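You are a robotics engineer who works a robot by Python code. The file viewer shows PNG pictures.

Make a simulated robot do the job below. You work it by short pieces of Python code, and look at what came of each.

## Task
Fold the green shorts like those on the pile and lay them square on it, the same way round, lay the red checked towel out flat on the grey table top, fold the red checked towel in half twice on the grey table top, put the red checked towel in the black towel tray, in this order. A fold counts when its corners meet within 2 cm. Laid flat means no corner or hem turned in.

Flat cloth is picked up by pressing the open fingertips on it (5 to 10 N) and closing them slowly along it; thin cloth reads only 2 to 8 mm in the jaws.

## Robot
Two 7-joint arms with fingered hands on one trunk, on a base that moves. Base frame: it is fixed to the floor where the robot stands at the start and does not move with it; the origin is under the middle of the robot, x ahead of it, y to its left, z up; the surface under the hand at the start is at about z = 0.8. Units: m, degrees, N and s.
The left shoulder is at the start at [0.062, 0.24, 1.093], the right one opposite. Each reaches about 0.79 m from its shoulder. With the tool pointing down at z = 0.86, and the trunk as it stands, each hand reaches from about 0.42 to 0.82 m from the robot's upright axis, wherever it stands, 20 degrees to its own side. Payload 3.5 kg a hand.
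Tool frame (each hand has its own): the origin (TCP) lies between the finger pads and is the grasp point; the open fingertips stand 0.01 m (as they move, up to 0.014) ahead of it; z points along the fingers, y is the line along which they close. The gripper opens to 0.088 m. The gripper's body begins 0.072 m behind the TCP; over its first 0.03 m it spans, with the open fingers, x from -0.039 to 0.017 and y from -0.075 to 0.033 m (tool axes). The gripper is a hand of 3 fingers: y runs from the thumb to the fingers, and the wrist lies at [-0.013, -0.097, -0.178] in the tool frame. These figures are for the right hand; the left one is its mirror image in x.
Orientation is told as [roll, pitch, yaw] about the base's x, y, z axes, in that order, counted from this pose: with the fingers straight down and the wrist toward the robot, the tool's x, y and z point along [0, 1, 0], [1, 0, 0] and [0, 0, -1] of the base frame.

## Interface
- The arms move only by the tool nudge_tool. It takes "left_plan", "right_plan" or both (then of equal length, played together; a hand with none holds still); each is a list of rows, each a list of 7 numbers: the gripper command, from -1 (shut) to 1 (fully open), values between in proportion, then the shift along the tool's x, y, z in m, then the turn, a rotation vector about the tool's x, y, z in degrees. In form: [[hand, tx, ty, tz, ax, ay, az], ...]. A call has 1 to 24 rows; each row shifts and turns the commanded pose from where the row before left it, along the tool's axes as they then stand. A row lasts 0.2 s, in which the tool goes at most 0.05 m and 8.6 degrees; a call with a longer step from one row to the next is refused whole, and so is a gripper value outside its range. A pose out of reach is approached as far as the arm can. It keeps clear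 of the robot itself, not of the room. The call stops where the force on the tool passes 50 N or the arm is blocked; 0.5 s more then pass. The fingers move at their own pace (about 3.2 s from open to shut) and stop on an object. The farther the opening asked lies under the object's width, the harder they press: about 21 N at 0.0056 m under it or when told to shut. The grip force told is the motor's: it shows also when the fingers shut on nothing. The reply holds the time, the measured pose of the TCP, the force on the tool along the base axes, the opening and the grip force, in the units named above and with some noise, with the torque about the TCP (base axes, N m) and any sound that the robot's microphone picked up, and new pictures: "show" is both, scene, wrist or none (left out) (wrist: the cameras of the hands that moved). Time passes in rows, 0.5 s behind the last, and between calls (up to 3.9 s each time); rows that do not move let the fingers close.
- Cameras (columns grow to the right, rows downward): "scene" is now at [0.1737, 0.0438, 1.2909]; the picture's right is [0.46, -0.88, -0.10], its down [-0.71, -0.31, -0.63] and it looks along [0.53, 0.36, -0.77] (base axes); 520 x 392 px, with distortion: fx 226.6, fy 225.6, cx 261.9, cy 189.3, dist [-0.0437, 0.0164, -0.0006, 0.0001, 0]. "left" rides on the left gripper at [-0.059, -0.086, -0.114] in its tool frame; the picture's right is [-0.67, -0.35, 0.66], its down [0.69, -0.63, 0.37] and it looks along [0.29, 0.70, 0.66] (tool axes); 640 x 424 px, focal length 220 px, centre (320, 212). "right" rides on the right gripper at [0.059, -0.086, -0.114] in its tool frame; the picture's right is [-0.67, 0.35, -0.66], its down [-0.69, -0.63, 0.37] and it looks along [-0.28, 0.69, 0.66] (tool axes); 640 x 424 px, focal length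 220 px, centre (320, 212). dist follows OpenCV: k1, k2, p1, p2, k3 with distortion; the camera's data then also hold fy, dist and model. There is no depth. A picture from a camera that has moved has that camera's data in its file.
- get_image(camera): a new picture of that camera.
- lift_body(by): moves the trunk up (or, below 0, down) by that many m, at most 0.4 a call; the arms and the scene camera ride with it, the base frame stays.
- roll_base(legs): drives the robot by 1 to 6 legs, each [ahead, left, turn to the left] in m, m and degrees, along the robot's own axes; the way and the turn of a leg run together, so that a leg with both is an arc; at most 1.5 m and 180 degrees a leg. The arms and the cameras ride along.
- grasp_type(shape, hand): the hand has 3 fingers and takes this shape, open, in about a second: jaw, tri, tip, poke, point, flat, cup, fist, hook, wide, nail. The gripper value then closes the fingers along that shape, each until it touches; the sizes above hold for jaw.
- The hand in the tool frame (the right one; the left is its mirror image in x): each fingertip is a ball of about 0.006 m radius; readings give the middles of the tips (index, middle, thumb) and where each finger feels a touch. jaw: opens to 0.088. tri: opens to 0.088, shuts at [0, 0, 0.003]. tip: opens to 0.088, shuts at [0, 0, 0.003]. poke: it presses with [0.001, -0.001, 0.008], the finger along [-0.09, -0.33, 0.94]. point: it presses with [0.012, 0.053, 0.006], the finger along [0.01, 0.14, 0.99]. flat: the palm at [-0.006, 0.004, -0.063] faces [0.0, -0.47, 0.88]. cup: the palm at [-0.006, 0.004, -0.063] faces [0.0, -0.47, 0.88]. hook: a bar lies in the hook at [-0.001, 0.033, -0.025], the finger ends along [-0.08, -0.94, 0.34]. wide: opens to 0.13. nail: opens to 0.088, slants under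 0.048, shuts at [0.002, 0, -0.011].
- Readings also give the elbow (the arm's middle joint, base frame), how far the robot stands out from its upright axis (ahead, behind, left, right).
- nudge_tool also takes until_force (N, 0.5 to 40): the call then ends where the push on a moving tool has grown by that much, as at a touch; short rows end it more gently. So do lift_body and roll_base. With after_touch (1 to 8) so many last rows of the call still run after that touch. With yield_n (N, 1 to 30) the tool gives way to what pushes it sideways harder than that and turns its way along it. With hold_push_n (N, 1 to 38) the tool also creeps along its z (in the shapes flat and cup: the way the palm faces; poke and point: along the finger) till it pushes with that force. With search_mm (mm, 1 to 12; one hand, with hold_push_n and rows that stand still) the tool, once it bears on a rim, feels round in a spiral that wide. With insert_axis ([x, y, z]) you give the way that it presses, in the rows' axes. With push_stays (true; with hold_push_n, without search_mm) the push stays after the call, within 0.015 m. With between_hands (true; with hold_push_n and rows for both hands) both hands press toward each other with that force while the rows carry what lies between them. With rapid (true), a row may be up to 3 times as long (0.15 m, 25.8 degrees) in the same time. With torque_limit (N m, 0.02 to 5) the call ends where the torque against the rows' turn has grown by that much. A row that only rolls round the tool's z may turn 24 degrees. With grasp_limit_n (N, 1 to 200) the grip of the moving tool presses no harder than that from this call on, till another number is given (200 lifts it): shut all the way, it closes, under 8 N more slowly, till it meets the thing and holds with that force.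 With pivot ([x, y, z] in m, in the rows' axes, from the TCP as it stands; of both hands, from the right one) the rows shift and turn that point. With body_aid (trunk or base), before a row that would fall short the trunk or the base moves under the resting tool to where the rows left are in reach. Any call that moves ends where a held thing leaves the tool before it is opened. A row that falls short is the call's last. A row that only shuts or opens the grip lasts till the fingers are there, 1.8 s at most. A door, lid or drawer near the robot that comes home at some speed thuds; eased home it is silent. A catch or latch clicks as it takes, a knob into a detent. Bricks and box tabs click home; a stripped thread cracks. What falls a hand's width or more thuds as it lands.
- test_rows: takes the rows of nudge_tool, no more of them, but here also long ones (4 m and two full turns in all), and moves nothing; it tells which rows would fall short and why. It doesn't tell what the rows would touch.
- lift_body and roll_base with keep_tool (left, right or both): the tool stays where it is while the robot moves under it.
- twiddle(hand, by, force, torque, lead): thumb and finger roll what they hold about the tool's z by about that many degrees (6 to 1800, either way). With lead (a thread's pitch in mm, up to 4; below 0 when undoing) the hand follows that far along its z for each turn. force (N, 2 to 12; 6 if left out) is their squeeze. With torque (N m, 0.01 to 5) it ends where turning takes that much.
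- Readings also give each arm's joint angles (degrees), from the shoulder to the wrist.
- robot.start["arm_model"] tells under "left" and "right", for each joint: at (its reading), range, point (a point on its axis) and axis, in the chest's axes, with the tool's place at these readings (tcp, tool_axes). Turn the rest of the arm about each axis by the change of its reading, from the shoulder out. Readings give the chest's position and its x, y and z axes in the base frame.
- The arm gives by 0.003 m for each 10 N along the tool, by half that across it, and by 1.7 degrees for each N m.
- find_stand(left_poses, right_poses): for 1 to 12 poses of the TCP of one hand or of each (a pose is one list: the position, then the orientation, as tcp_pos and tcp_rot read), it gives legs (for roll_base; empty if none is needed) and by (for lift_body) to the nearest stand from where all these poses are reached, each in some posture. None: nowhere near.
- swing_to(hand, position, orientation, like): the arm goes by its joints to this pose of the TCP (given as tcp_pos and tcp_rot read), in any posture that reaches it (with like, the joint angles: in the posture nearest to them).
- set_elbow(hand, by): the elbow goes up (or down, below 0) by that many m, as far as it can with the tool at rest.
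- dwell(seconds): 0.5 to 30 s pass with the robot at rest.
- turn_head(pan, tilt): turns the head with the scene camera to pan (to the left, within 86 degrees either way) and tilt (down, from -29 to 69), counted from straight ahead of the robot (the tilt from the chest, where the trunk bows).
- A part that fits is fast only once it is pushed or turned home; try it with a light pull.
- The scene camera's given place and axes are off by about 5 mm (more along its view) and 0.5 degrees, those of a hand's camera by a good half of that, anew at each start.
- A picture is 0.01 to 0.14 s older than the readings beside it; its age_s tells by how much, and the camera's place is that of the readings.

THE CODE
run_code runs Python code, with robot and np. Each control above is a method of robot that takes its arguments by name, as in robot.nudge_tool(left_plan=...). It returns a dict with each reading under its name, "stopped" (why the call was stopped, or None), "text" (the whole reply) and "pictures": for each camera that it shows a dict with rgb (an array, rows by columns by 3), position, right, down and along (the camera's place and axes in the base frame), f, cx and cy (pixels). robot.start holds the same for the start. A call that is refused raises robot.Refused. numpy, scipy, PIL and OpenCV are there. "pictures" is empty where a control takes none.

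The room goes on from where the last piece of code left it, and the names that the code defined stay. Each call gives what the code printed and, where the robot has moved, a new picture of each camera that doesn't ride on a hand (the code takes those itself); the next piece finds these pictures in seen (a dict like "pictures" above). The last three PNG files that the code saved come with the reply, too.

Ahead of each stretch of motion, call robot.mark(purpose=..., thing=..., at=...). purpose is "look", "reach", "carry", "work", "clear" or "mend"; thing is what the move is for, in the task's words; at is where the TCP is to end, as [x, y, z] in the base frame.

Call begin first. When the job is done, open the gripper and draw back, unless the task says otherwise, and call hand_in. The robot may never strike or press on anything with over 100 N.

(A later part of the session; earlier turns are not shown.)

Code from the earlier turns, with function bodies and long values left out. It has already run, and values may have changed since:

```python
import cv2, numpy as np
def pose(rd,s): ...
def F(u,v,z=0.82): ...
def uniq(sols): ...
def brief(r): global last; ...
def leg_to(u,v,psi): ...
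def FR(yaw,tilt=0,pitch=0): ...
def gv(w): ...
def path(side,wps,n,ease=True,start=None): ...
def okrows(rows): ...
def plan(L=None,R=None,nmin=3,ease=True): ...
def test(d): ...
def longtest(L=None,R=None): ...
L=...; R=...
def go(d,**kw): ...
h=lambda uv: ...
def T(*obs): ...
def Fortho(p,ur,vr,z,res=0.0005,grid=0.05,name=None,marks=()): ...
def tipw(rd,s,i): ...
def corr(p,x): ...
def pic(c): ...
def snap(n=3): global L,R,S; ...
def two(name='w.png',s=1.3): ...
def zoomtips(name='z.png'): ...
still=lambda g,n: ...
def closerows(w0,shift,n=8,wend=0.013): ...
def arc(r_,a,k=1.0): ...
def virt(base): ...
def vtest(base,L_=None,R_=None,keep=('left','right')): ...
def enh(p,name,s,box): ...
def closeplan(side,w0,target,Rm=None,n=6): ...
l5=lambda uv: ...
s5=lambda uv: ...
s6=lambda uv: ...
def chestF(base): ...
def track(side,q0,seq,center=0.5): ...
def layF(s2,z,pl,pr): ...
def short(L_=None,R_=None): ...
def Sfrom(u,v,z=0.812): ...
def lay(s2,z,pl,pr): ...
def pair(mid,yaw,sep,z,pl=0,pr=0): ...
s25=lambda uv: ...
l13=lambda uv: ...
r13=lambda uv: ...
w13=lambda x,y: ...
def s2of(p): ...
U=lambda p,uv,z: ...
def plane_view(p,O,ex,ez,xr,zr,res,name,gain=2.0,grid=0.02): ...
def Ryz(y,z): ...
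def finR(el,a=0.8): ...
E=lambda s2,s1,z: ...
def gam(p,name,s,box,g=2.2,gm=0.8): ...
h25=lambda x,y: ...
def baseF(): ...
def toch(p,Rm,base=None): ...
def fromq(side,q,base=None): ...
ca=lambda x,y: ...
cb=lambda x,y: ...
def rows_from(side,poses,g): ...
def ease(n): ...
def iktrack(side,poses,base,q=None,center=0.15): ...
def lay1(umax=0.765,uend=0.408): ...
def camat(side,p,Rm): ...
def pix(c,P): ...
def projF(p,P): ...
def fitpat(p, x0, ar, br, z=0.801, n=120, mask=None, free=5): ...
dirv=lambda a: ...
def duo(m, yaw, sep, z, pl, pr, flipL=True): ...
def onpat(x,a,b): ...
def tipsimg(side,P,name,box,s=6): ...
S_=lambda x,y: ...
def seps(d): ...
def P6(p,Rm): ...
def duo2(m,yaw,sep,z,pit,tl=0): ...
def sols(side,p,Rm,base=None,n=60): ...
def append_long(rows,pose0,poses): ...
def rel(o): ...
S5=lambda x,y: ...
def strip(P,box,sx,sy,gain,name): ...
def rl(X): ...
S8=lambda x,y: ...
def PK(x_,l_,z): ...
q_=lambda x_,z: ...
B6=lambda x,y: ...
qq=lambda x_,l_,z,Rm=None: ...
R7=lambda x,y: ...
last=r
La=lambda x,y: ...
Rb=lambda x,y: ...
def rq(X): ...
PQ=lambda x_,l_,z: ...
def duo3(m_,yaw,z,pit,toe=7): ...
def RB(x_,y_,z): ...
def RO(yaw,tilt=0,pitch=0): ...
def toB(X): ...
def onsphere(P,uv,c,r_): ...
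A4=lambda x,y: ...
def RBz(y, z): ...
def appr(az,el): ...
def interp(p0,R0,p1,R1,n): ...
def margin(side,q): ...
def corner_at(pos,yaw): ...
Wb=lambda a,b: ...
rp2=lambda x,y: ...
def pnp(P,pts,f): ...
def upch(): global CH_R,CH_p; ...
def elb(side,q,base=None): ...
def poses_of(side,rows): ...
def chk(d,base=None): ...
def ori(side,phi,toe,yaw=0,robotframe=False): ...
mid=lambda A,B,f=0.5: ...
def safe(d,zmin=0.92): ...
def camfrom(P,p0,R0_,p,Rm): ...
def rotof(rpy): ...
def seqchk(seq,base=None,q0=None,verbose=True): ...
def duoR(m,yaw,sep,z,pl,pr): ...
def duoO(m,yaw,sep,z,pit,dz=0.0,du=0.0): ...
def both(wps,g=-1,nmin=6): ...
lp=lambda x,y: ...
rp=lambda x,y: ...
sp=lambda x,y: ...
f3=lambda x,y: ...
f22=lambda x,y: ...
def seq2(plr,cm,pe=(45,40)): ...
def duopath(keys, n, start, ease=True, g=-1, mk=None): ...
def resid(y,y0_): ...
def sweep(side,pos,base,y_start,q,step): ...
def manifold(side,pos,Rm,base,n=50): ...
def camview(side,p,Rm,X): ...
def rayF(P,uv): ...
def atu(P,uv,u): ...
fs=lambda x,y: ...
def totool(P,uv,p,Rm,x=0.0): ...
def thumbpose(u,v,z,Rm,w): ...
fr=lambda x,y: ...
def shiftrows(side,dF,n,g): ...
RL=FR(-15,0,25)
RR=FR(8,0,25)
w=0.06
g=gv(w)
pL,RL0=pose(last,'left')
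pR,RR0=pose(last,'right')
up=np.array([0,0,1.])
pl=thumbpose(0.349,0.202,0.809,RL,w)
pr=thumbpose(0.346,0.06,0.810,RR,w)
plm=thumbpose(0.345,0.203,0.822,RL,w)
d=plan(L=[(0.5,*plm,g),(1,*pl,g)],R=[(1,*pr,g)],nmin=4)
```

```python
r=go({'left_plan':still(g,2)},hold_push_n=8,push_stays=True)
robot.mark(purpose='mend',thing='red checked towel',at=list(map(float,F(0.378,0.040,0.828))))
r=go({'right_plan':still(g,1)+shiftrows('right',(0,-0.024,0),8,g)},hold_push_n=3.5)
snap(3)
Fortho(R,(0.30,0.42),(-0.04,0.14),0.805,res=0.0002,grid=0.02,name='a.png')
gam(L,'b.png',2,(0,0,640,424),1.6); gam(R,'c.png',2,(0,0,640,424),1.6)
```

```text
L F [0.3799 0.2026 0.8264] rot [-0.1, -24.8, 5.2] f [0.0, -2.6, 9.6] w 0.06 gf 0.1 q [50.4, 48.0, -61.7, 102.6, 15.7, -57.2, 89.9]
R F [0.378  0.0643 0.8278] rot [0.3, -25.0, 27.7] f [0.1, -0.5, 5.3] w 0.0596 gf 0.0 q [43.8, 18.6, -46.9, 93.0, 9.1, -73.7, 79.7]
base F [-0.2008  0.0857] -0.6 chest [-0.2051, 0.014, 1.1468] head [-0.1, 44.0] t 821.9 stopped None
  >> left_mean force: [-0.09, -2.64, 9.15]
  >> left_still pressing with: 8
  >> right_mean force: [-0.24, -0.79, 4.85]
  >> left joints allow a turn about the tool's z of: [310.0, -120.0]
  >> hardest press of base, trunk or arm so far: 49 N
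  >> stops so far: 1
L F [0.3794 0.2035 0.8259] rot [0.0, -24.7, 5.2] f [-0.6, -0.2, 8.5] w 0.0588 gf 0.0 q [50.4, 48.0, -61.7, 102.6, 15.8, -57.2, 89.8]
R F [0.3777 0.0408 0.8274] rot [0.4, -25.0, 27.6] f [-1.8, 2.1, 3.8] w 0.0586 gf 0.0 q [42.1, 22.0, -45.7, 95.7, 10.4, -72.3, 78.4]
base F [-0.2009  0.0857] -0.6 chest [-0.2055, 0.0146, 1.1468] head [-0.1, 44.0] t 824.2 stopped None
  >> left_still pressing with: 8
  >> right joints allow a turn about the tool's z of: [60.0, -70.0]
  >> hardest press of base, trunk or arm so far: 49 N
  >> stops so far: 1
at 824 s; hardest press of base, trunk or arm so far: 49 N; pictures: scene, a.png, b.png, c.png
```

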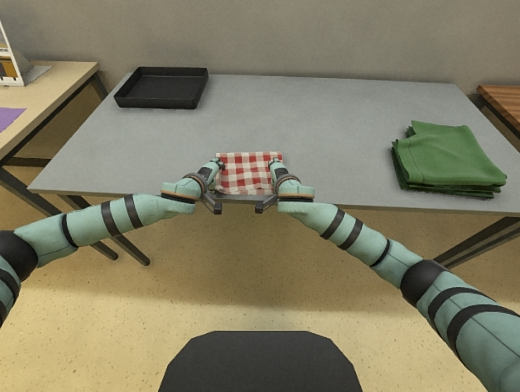

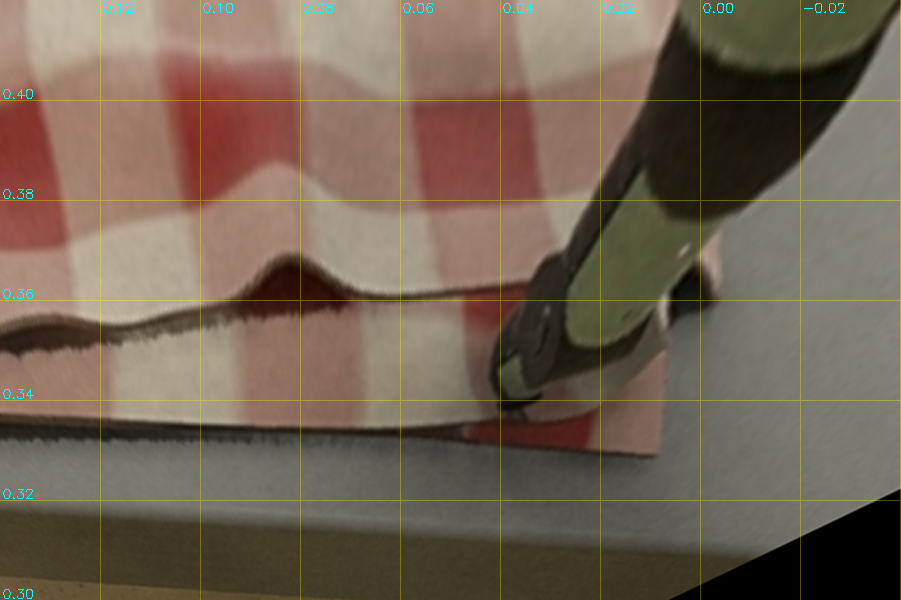

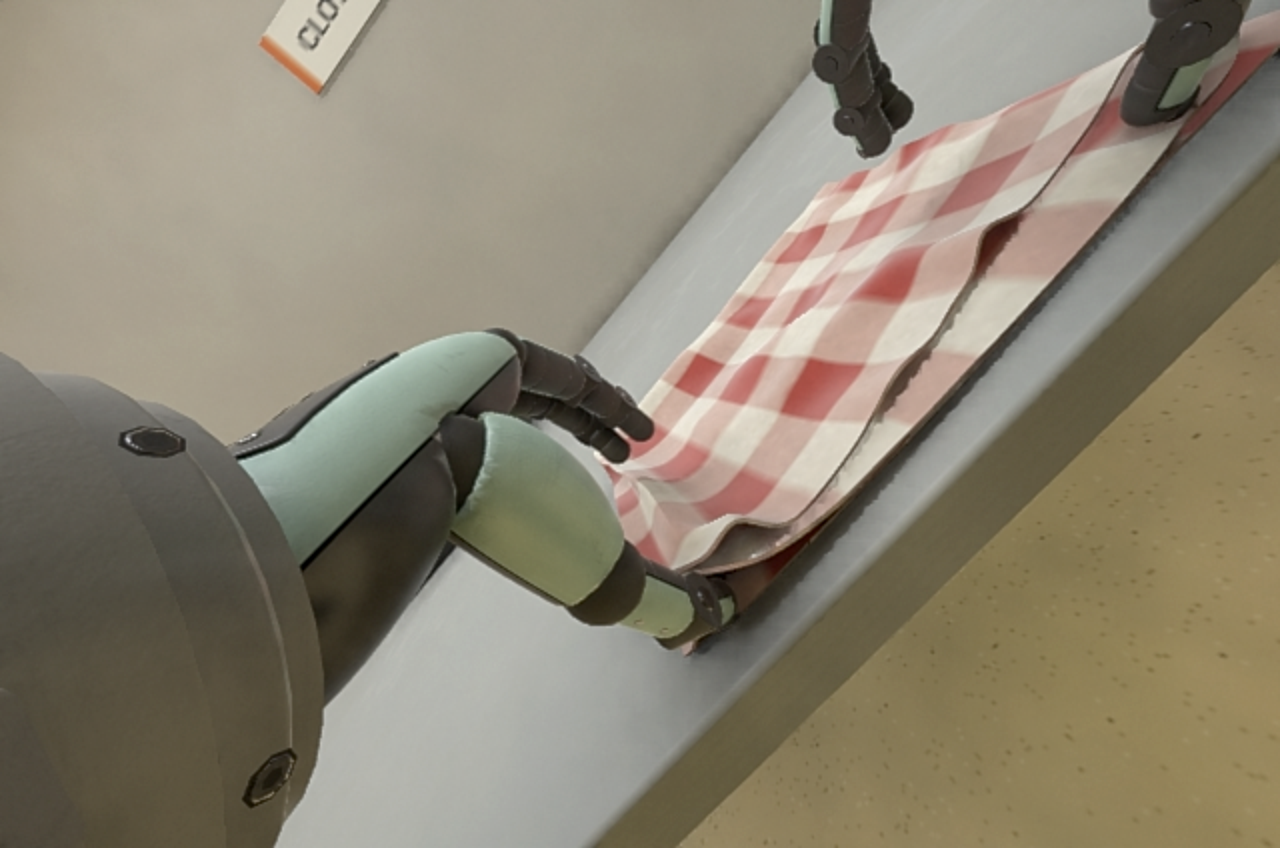

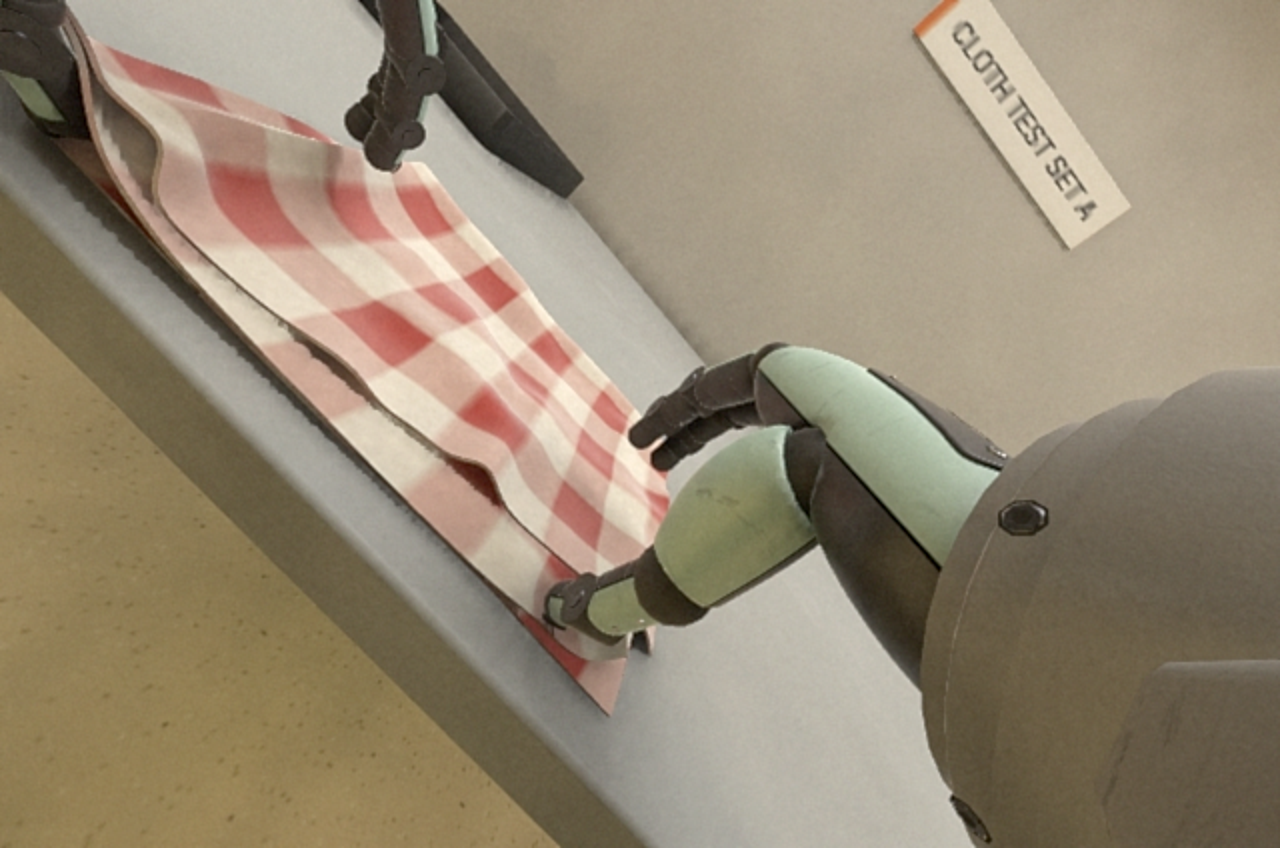

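```python
pR,RR0=pose(last,'right')
RR=FR(8,0,25)
pr=thumbpose(0.372,0.000,0.835,RR,w)
d=plan(R=[(0.4,pR+0.024*up,RR0,g),(1,*pr,g)],nmin=6)
robot.mark(purpose='mend',thing='red checked towel',at=list(map(float,pr[0])))
if safe(d,0.9): r=go(d)
snap(3)
Fortho(R,(0.30,0.42),(-0.04,0.14),0.803,res=0.0002,grid=0.02,name='a.png')
gam(L,'b.png',2,(0,0,640,424),1.6); gam(R,'c.png',2,(0,0,640,424),1.6)
```

```text
right 6 ikerr 0.0 margin 45.0 elbow z over table 9 min 0.921 end q [45, 27, -42, 95, 17, -69, 74]
SAFE
L F [0.3797 0.2037 0.8255] rot [0.2, -24.7, 5.0] f [-1.4, 0.3, 7.6] w 0.0568 gf 0.1 q [50.4, 48.2, -61.7, 102.8, 15.9, -57.3, 89.7]
R F [0.4048 0.0039 0.8515] rot [-0.1, -24.8, 27.9] f [-1.5, -0.6, -0.9] w 0.0576 gf 0.0 q [45.0, 27.4, -42.7, 95.9, 17.3, -70.4, 74.3]
base F [-0.2008  0.0857] -0.6 chest [-0.2042, 0.0145, 1.1462] head [-0.1, 44.0] t 825.9 stopped None
  >> left_still pressing with: 8
  >> right joints allow a turn about the tool's z of: [80.0, -60.0]
  >> hardest press of base, trunk or arm so far: 49 N
  >> stops so far: 1
at 826 s; hardest press of base, trunk or arm so far: 49 N; pictures: scene, a.png, b.png, c.png
```

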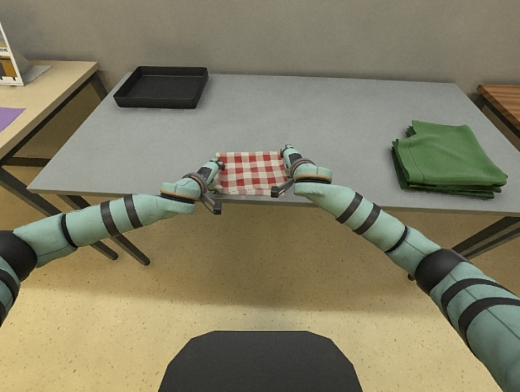

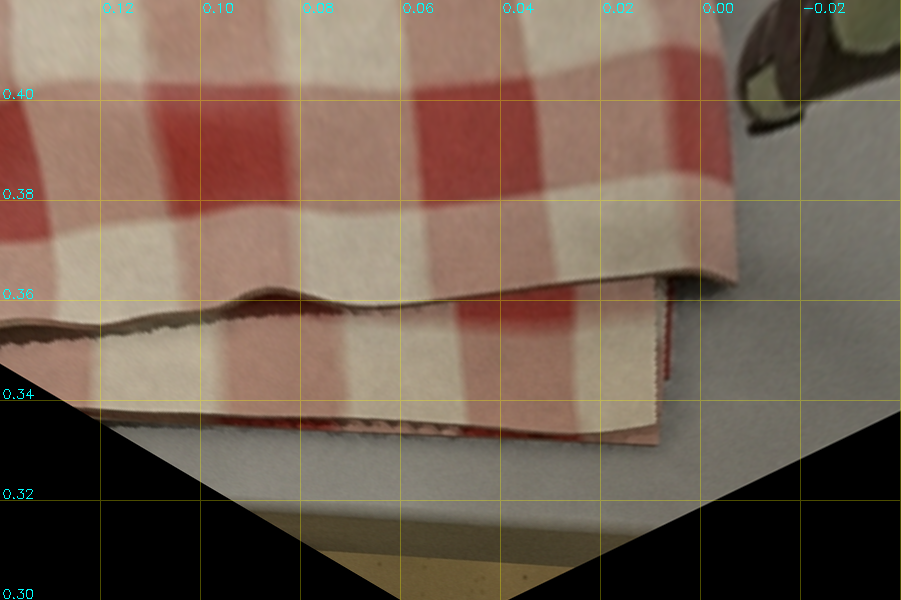

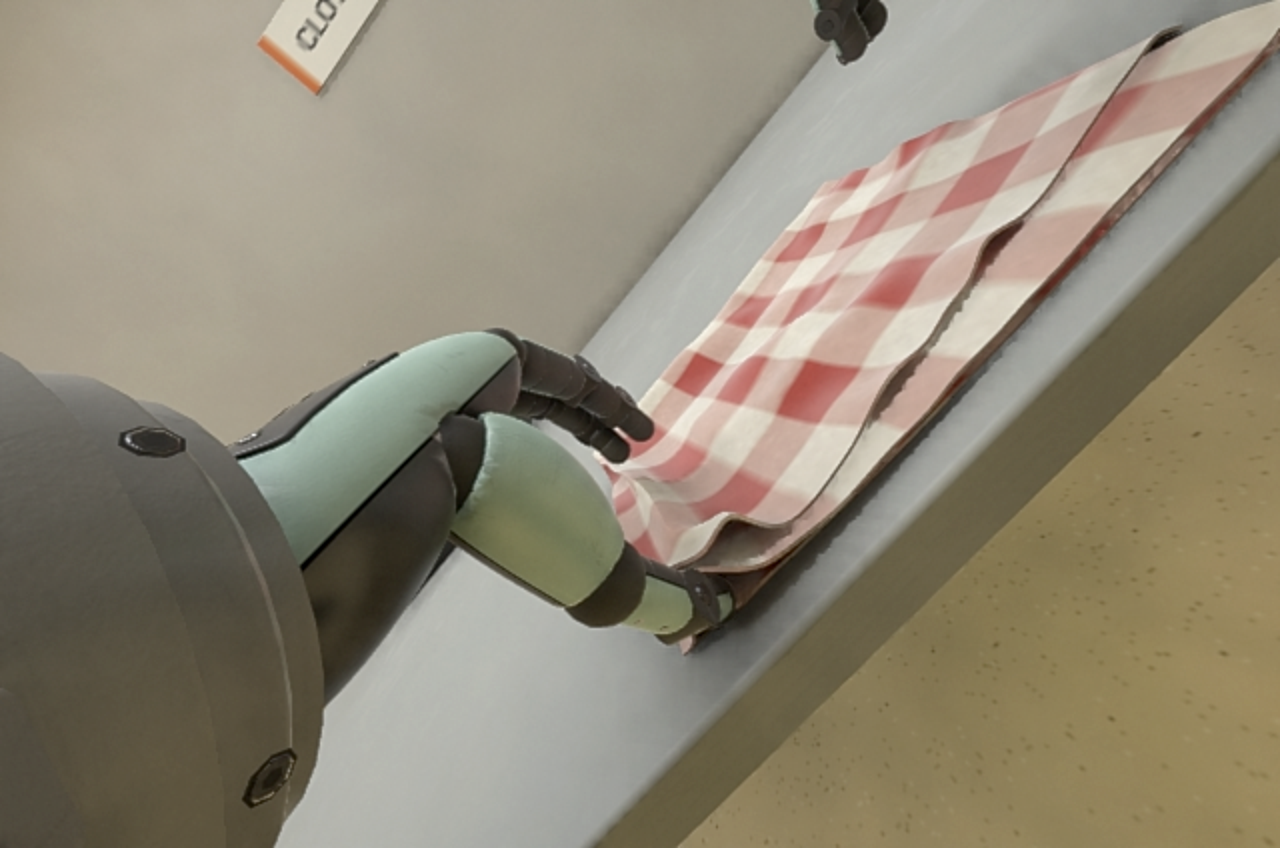

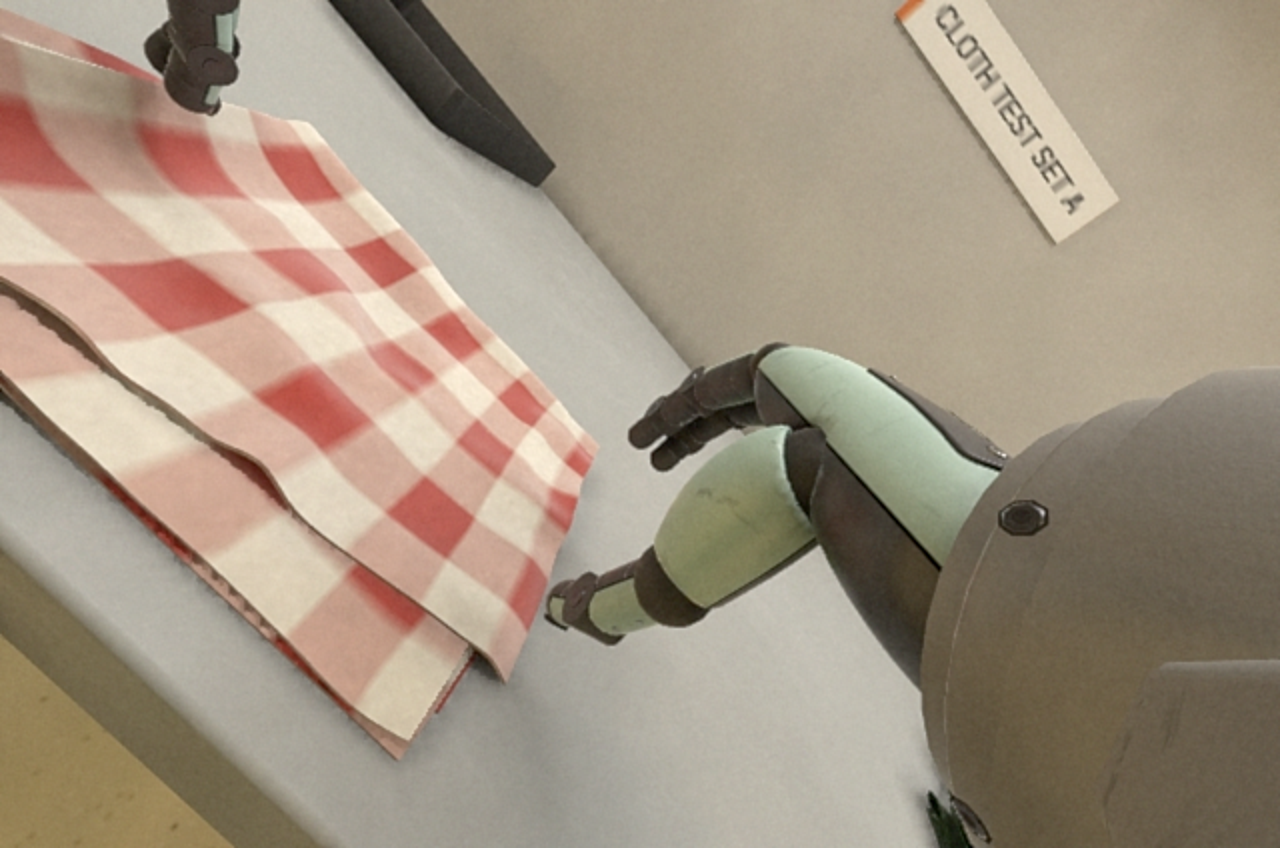

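```python
pr=thumbpose(0.369,-0.003,0.8075,RR,w)
d=plan(R=[(1,*pr,g)],nmin=4)
robot.mark(purpose='mend',thing='red checked towel',at=list(map(float,pr[0]+F(-0.027,0,0))))
r=go(d)
r=go({'right_plan':still(g,2)+shiftrows('right',(-0.026,0.001,0),8,g)},hold_push_n=4)
snap(3)
print(last['right_fingertips'])
Fortho(R,(0.30,0.42),(-0.04,0.14),0.803,res=0.0002,grid=0.02,name='a.png')
gam(L,'b.png',2,(0,0,640,424),1.6); gam(R,'c.png',2,(0,0,640,424),1.6)
```

```text
L F [0.3801 0.2041 0.8258] rot [0.2, -24.7, 5.0] f [-0.7, 1.1, 7.8] w 0.0582 gf 0.1 q [50.5, 48.2, -61.7, 102.7, 15.9, -57.2, 89.6]
R F [0.4001 0.001  0.8262] rot [-0.2, -25.2, 28.4] f [-0.2, -1.0, 2.7] w 0.0572 gf 0.0 q [42.7, 27.4, -44.0, 94.1, 12.7, -65.7, 74.6]
base F [-0.2008  0.0857] -0.6 chest [-0.2046, 0.0146, 1.1463] head [-0.1, 44.0] t 827.2 stopped None
  >> left_still pressing with: 8
  >> right joints allow a turn about the tool's z of: [70.0, -60.0]
  >> hardest press of base, trunk or arm so far: 49 N
  >> stops so far: 1
L F [0.3801 0.2042 0.8259] rot [0.2, -24.7, 5.0] f [-0.4, 1.1, 8.2] w 0.058 gf 0.1 q [50.6, 48.2, -61.8, 102.5, 15.9, -57.0, 89.6]
R F [0.3773 0.0028 0.8257] rot [-0.2, -25.1, 28.4] f [2.3, 0.8, 9.9] w 0.0596 gf 0.1 q [39.5, 27.4, -43.6, 99.0, 12.1, -68.9, 75.2]
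base F [-0.2008  0.0857] -0.6 chest [-0.2056, 0.0145, 1.1464] head [-0.1, 44.0] t 829.7 stopped None
  >> left_still pressing with: 8
  >> right_touch: [-, -, [0.0036, -0.0382, 0.0096]]
  >> right joints allow a turn about the tool's z of: [70.0, -70.0]
  >> hardest press of base, trunk or arm so far: 49 N
  >> stops so far: 1
[[0.0056, 0.0357, 0.0033], [-0.0088, 0.0362, 0.0024], [0.0004, -0.0347, 0.0028]]
at 830 s; hardest press of base, trunk or arm so far: 49 N; pictures: scene, a.png, b.png, c.png
```

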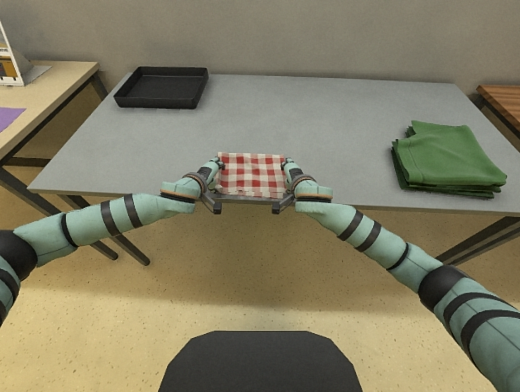

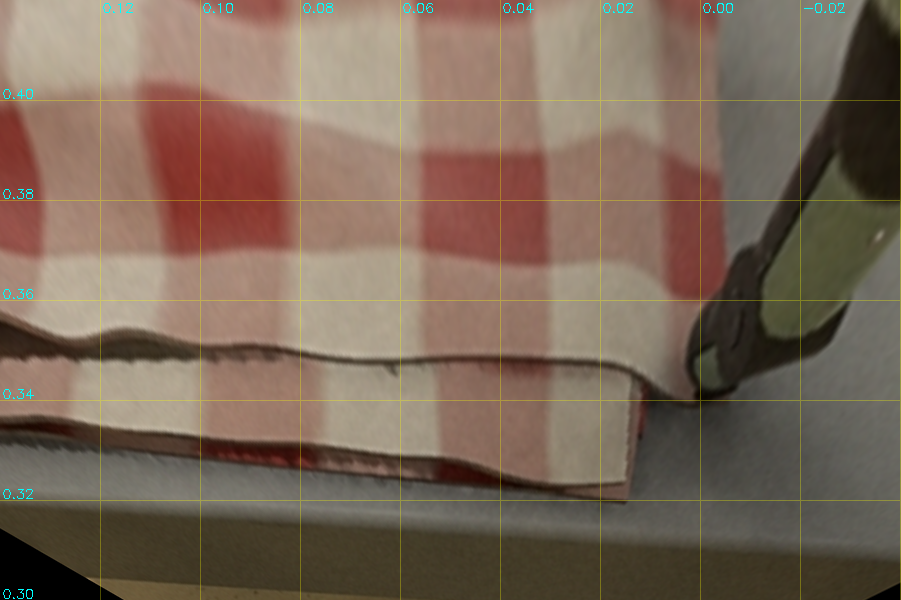

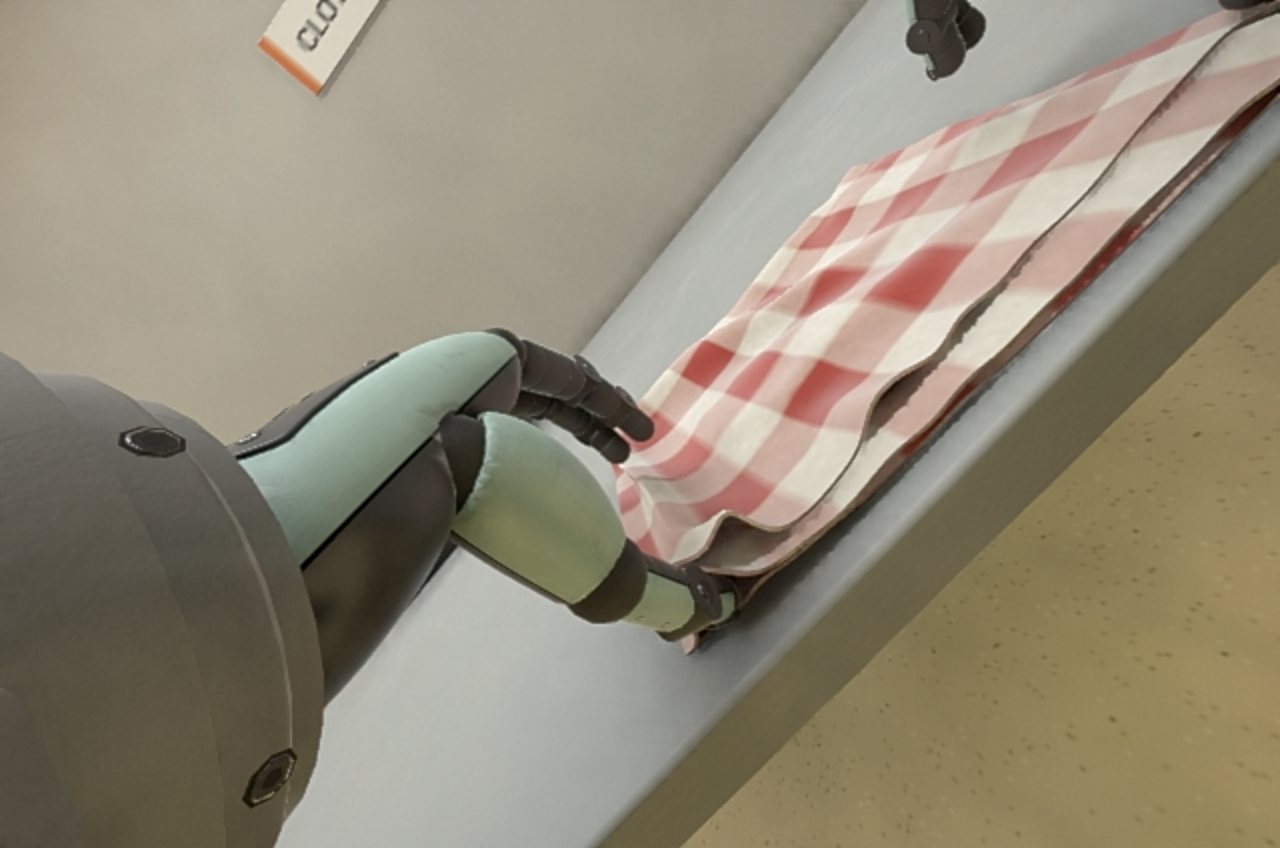

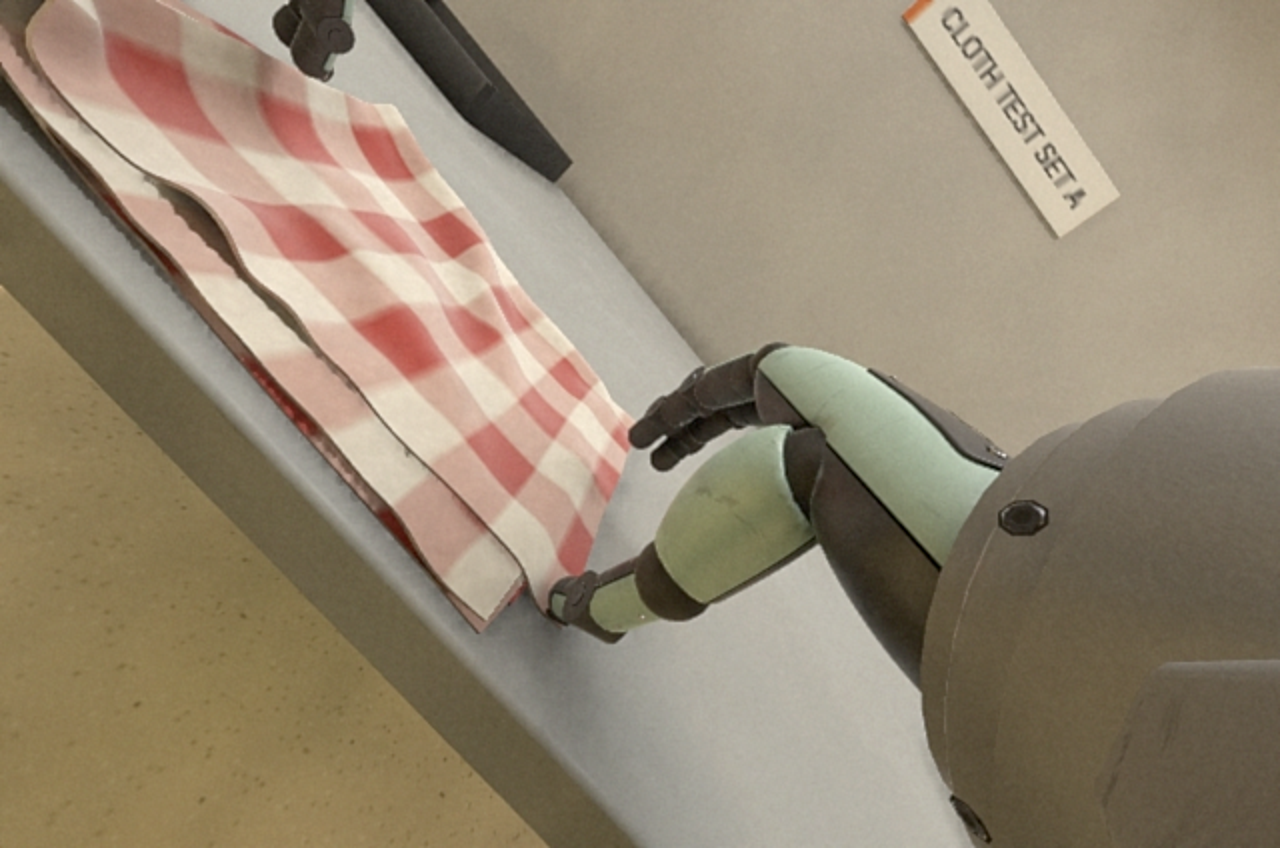

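```python
pL,RL0=pose(last,'left')
wl=0.028; gl=gv(wl); RL=FR(-52,0,28)
pl=thumbpose(0.334,0.064,0.826,RL,wl)
plm=thumbpose(0.335,0.11,0.848,FR(-42,0,27),0.035)
d=plan(L=[(0.25,pL+0.028*up+F(-0.004,0,0),RL0,g),(0.7,*plm,gv(0.035)),(1,*pl,gl)],nmin=10)
robot.mark(purpose='mend',thing='red checked towel',at=list(map(float,pl[0])))
if safe(d,0.9):
    r=go(d)
    snap(3)
    Fortho(R,(0.30,0.42),(-0.04,0.14),0.803,res=0.0002,grid=0.02,name='a.png')
    gam(L,'b.png',2,(0,0,640,424),1.6); gam(R,'c.png',2,(0,0,640,424),1.6)
```

```text
left 10 ikerr 0.0 margin 38.0 elbow z over table 9 min 1.008 end q [65, 39, -75, 92, 22, -21, 61]
SAFE
L F [0.345  0.0512 0.8351] rot [0.3, -28.4, -32.3] f [-2.1, 2.6, -0.5] w 0.0286 gf 0.1 q [65.2, 40.1, -76.5, 93.1, 16.7, -21.5, 66.0]
R F [0.3771 0.0024 0.8242] rot [-0.2, -25.0, 28.5] f [1.3, -1.1, 7.6] w 0.0592 gf 0.1 q [39.3, 27.4, -43.7, 99.1, 11.9, -68.9, 75.2]
base F [-0.2008  0.0857] -0.6 chest [-0.2041, 0.0146, 1.1469] head [-0.1, 44.0] t 832.3 stopped None
  >> left joints allow a turn about the tool's z of: [210.0, -60.0]
  >> hardest press of base, trunk or arm so far: 49 N
  >> stops so far: 1
at 832 s; hardest press of base, trunk or arm so far: 49 N; pictures: scene, a.png, b.png, c.png
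```

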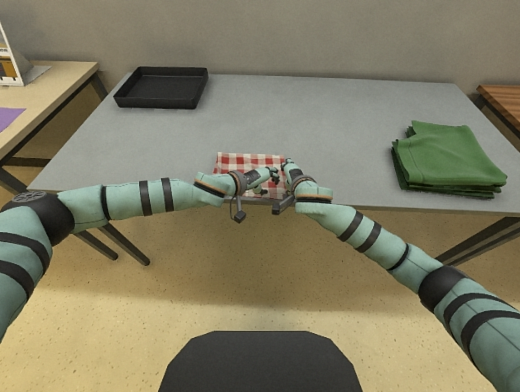

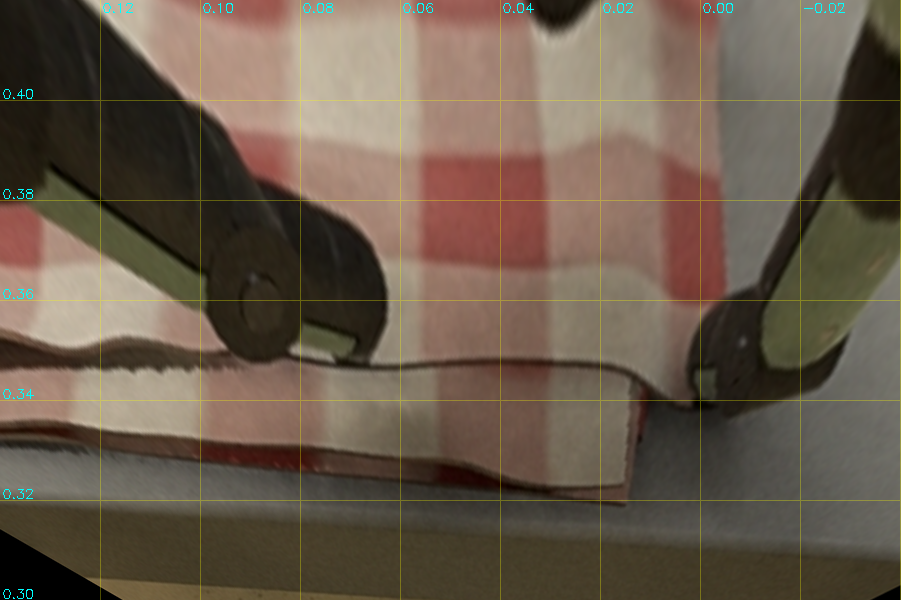

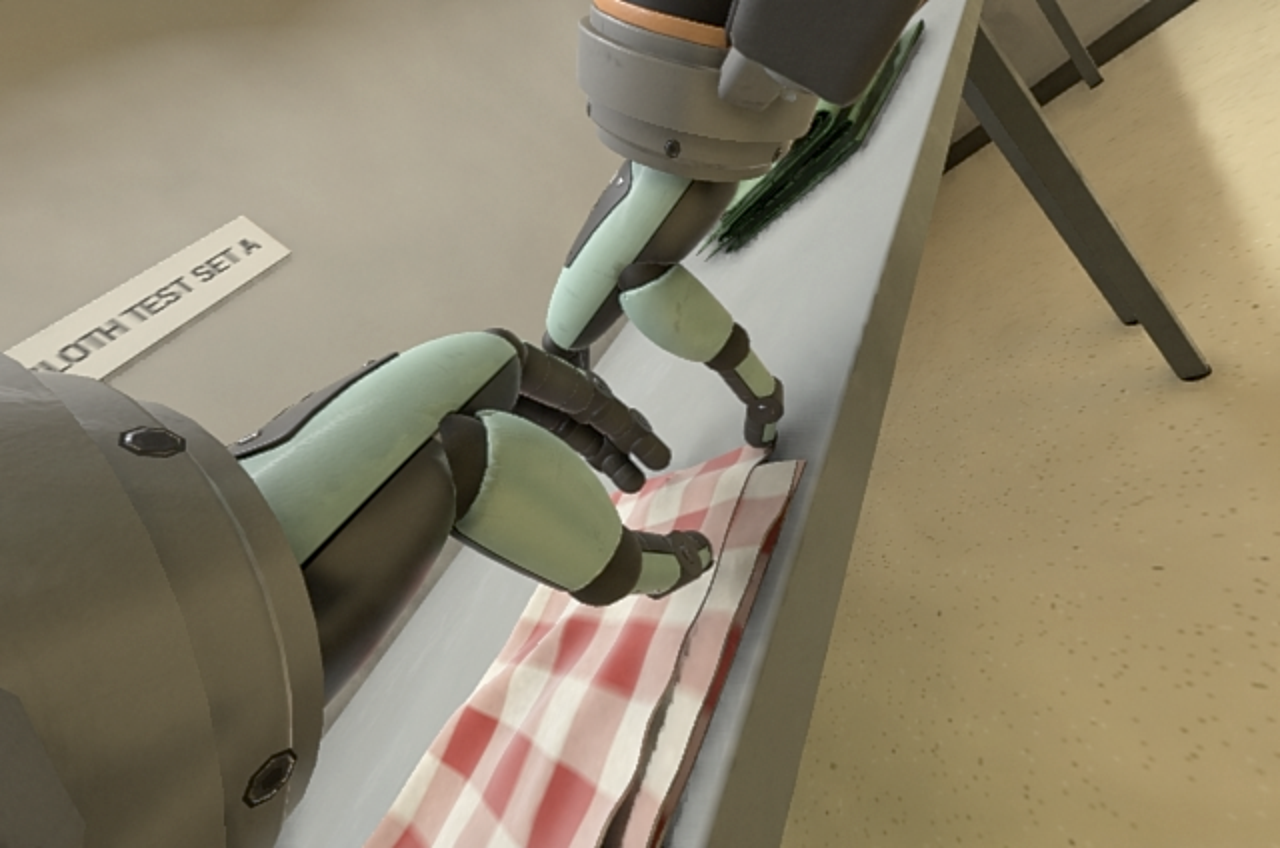

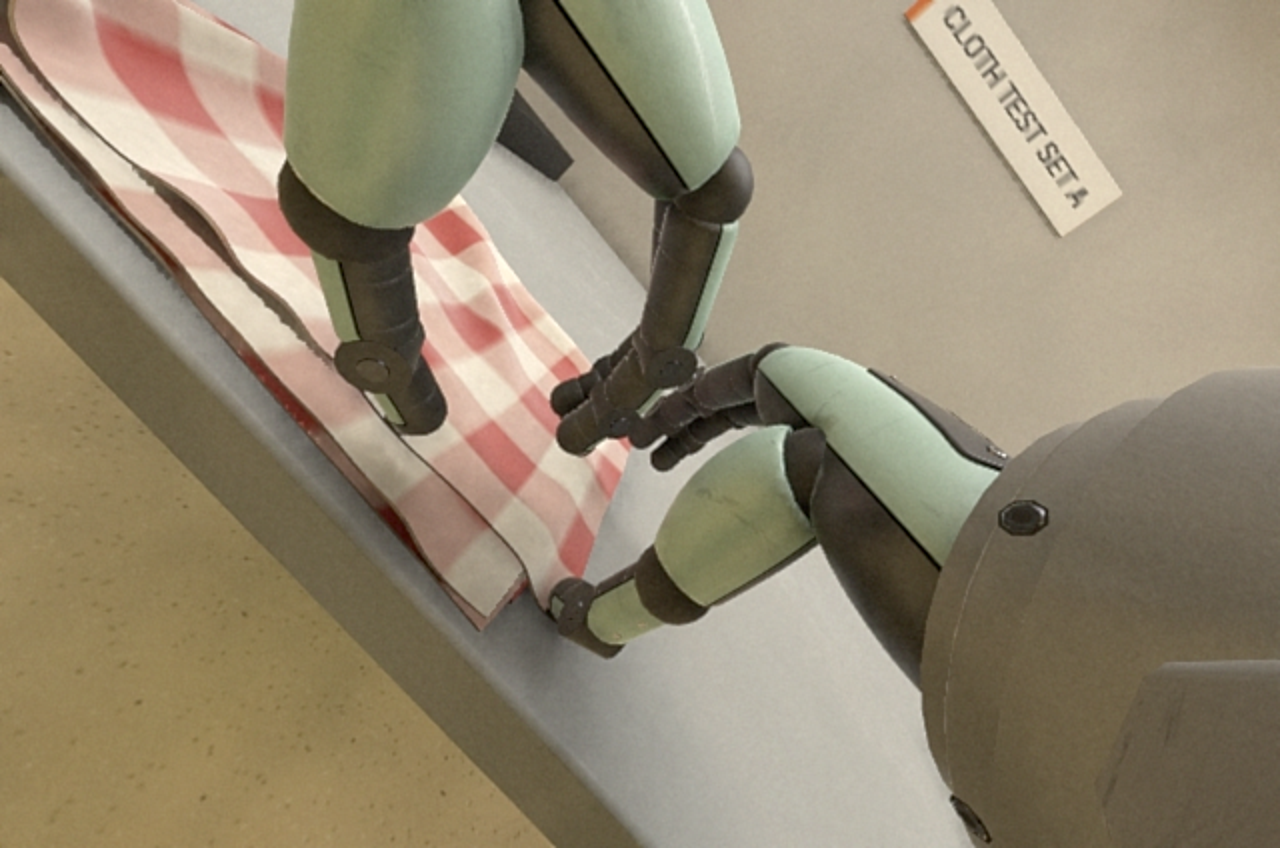

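```python
pl=thumbpose(0.333,0.059,0.8095,RL,wl)
r=go(plan(L=[(1,*pl,gl)],nmin=3))
robot.mark(purpose='mend',thing='red checked towel',at=list(map(float,pl[0]+F(0.011,-0.008,0))))
r=go({'left_plan':still(gl,2)+shiftrows('left',(0.011,-0.008,0),6,gl),'right_plan':still(g,2)+shiftrows('right',(-0.009,0,0),6,g)},hold_push_n=4)
snap(3)
Fortho(R,(0.30,0.42),(-0.04,0.14),0.803,res=0.0002,grid=0.02,name='a.png')
gam(L,'b.png',2,(0,0,640,424),1.6); gam(R,'c.png',2,(0,0,640,424),1.6)
```

```text
L F [0.3432 0.0449 0.8221] rot [-0.3, -28.0, -32.0] f [-1.5, 4.0, -0.4] w 0.0286 gf 0.0 q [64.0, 38.0, -76.3, 91.0, 15.8, -21.0, 65.6]
R F [0.3773 0.0024 0.8243] rot [-0.2, -25.0, 28.4] f [1.4, -0.4, 7.6] w 0.0592 gf 0.0 q [39.3, 27.4, -43.7, 99.1, 11.9, -68.9, 75.2]
base F [-0.2008  0.0857] -0.6 chest [-0.2041, 0.0146, 1.1469] head [-0.1, 44.0] t 833.3 stopped None
  >> left joints allow a turn about the tool's z of: [210.0, -50.0]
  >> hardest press of base, trunk or arm so far: 49 N
  >> stops so far: 1
L F [0.3535 0.0376 0.822 ] rot [-0.3, -28.0, -32.0] f [-2.5, 2.2, 0.8] w 0.0276 gf 0.0 q [65.7, 36.3, -77.2, 87.6, 16.7, -19.5, 65.1]
R F [0.3685 0.003  0.8246] rot [-0.2, -25.0, 28.4] f [1.7, -0.1, 8.5] w 0.0612 gf 0.1 q [38.0, 27.4, -43.6, 101.0, 11.5, -70.1, 75.5]
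base F [-0.2008  0.0857] -0.6 chest [-0.2044, 0.0146, 1.1469] head [-0.1, 44.0] t 835.4 stopped None
  >> right_touch: [-, -, [0.0029, -0.0426, 0.007]]
  >> left joints allow a turn about the tool's z of: [200.0, -50.0]
  >> right joints allow a turn about the tool's z of: [60.0, -70.0]
  >> hardest press of base, trunk or arm so far: 49 N
  >> stops so far: 1
at 835 s; hardest press of base, trunk or arm so far: 49 N; pictures: scene, a.png, b.png, c.png
```

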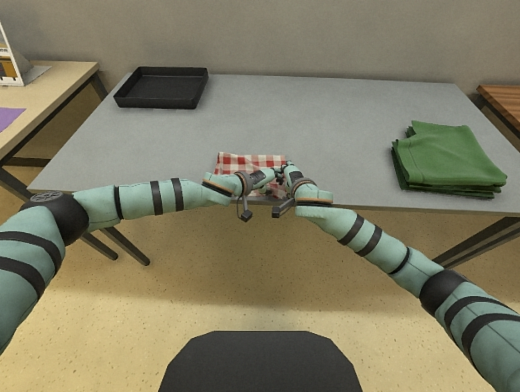

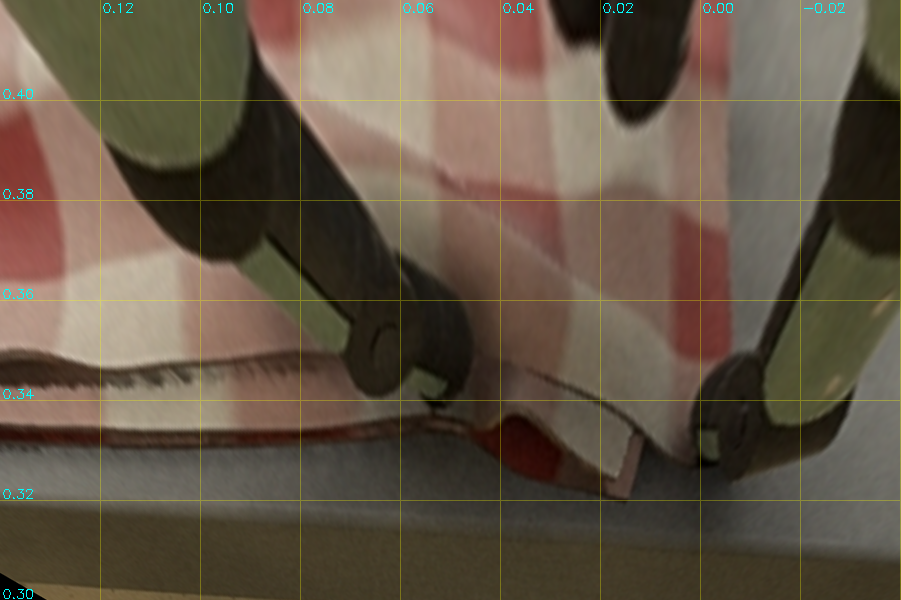

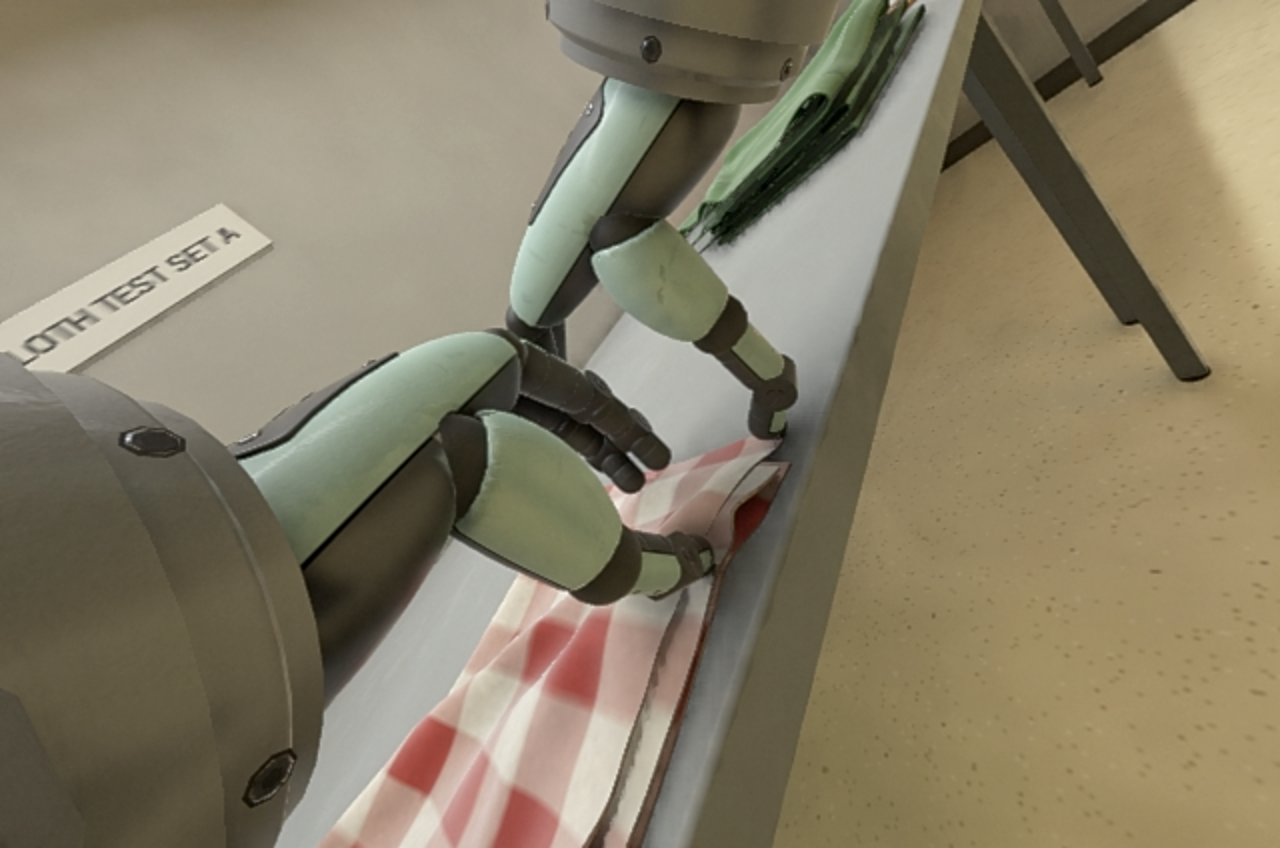

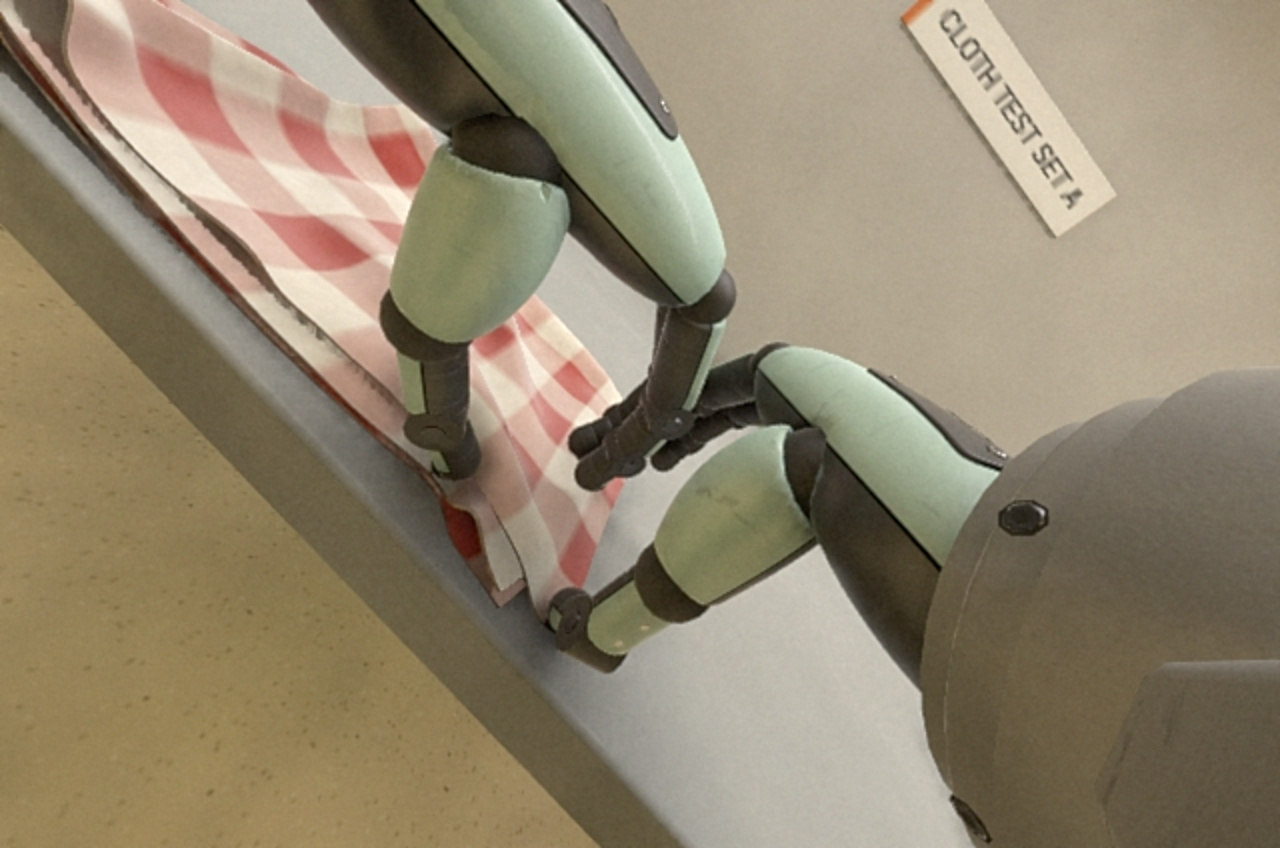

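```python
pR,RR0=pose(last,'right')
d=plan(R=[(0.55,pR+0.018*up,RR0,g),(1,pR+0.028*up+F(0,-0.02,0),RR0,g)],nmin=5)
robot.mark(purpose='mend',thing='red checked towel',at=list(map(float,pR+0.028*up+F(0,-0.02,0))))
r=go(d)
snap(3)
Fortho(R,(0.30,0.42),(-0.04,0.14),0.803,res=0.0002,grid=0.02,name='a.png')
gam(L,'b.png',2,(0,0,640,424),1.6); gam(R,'c.png',2,(0,0,640,424),1.6)
```

```text
L F [0.3539 0.0372 0.8218] rot [-0.3, -27.9, -32.0] f [-2.4, 2.3, 0.5] w 0.0284 gf 0.1 q [65.6, 36.3, -77.1, 87.8, 16.7, -19.6, 65.1]
R F [ 0.3676 -0.0182  0.8491] rot [-0.2, -25.3, 28.4] f [0.1, -1.3, -1.7] w 0.0598 gf 0.2 q [37.5, 30.7, -40.4, 106.0, 16.3, -72.5, 73.3]
base F [-0.2008  0.0857] -0.6 chest [-0.2034, 0.0143, 1.1468] head [-0.1, 44.0] t 836.8 stopped None
  >> right joints allow a turn about the tool's z of: [70.0, -60.0]
  >> hardest press of base, trunk or arm so far: 49 N
  >> stops so far: 1
at 837 s; hardest press of base, trunk or arm so far: 49 N; pictures: scene, a.png, b.png, c.png
```

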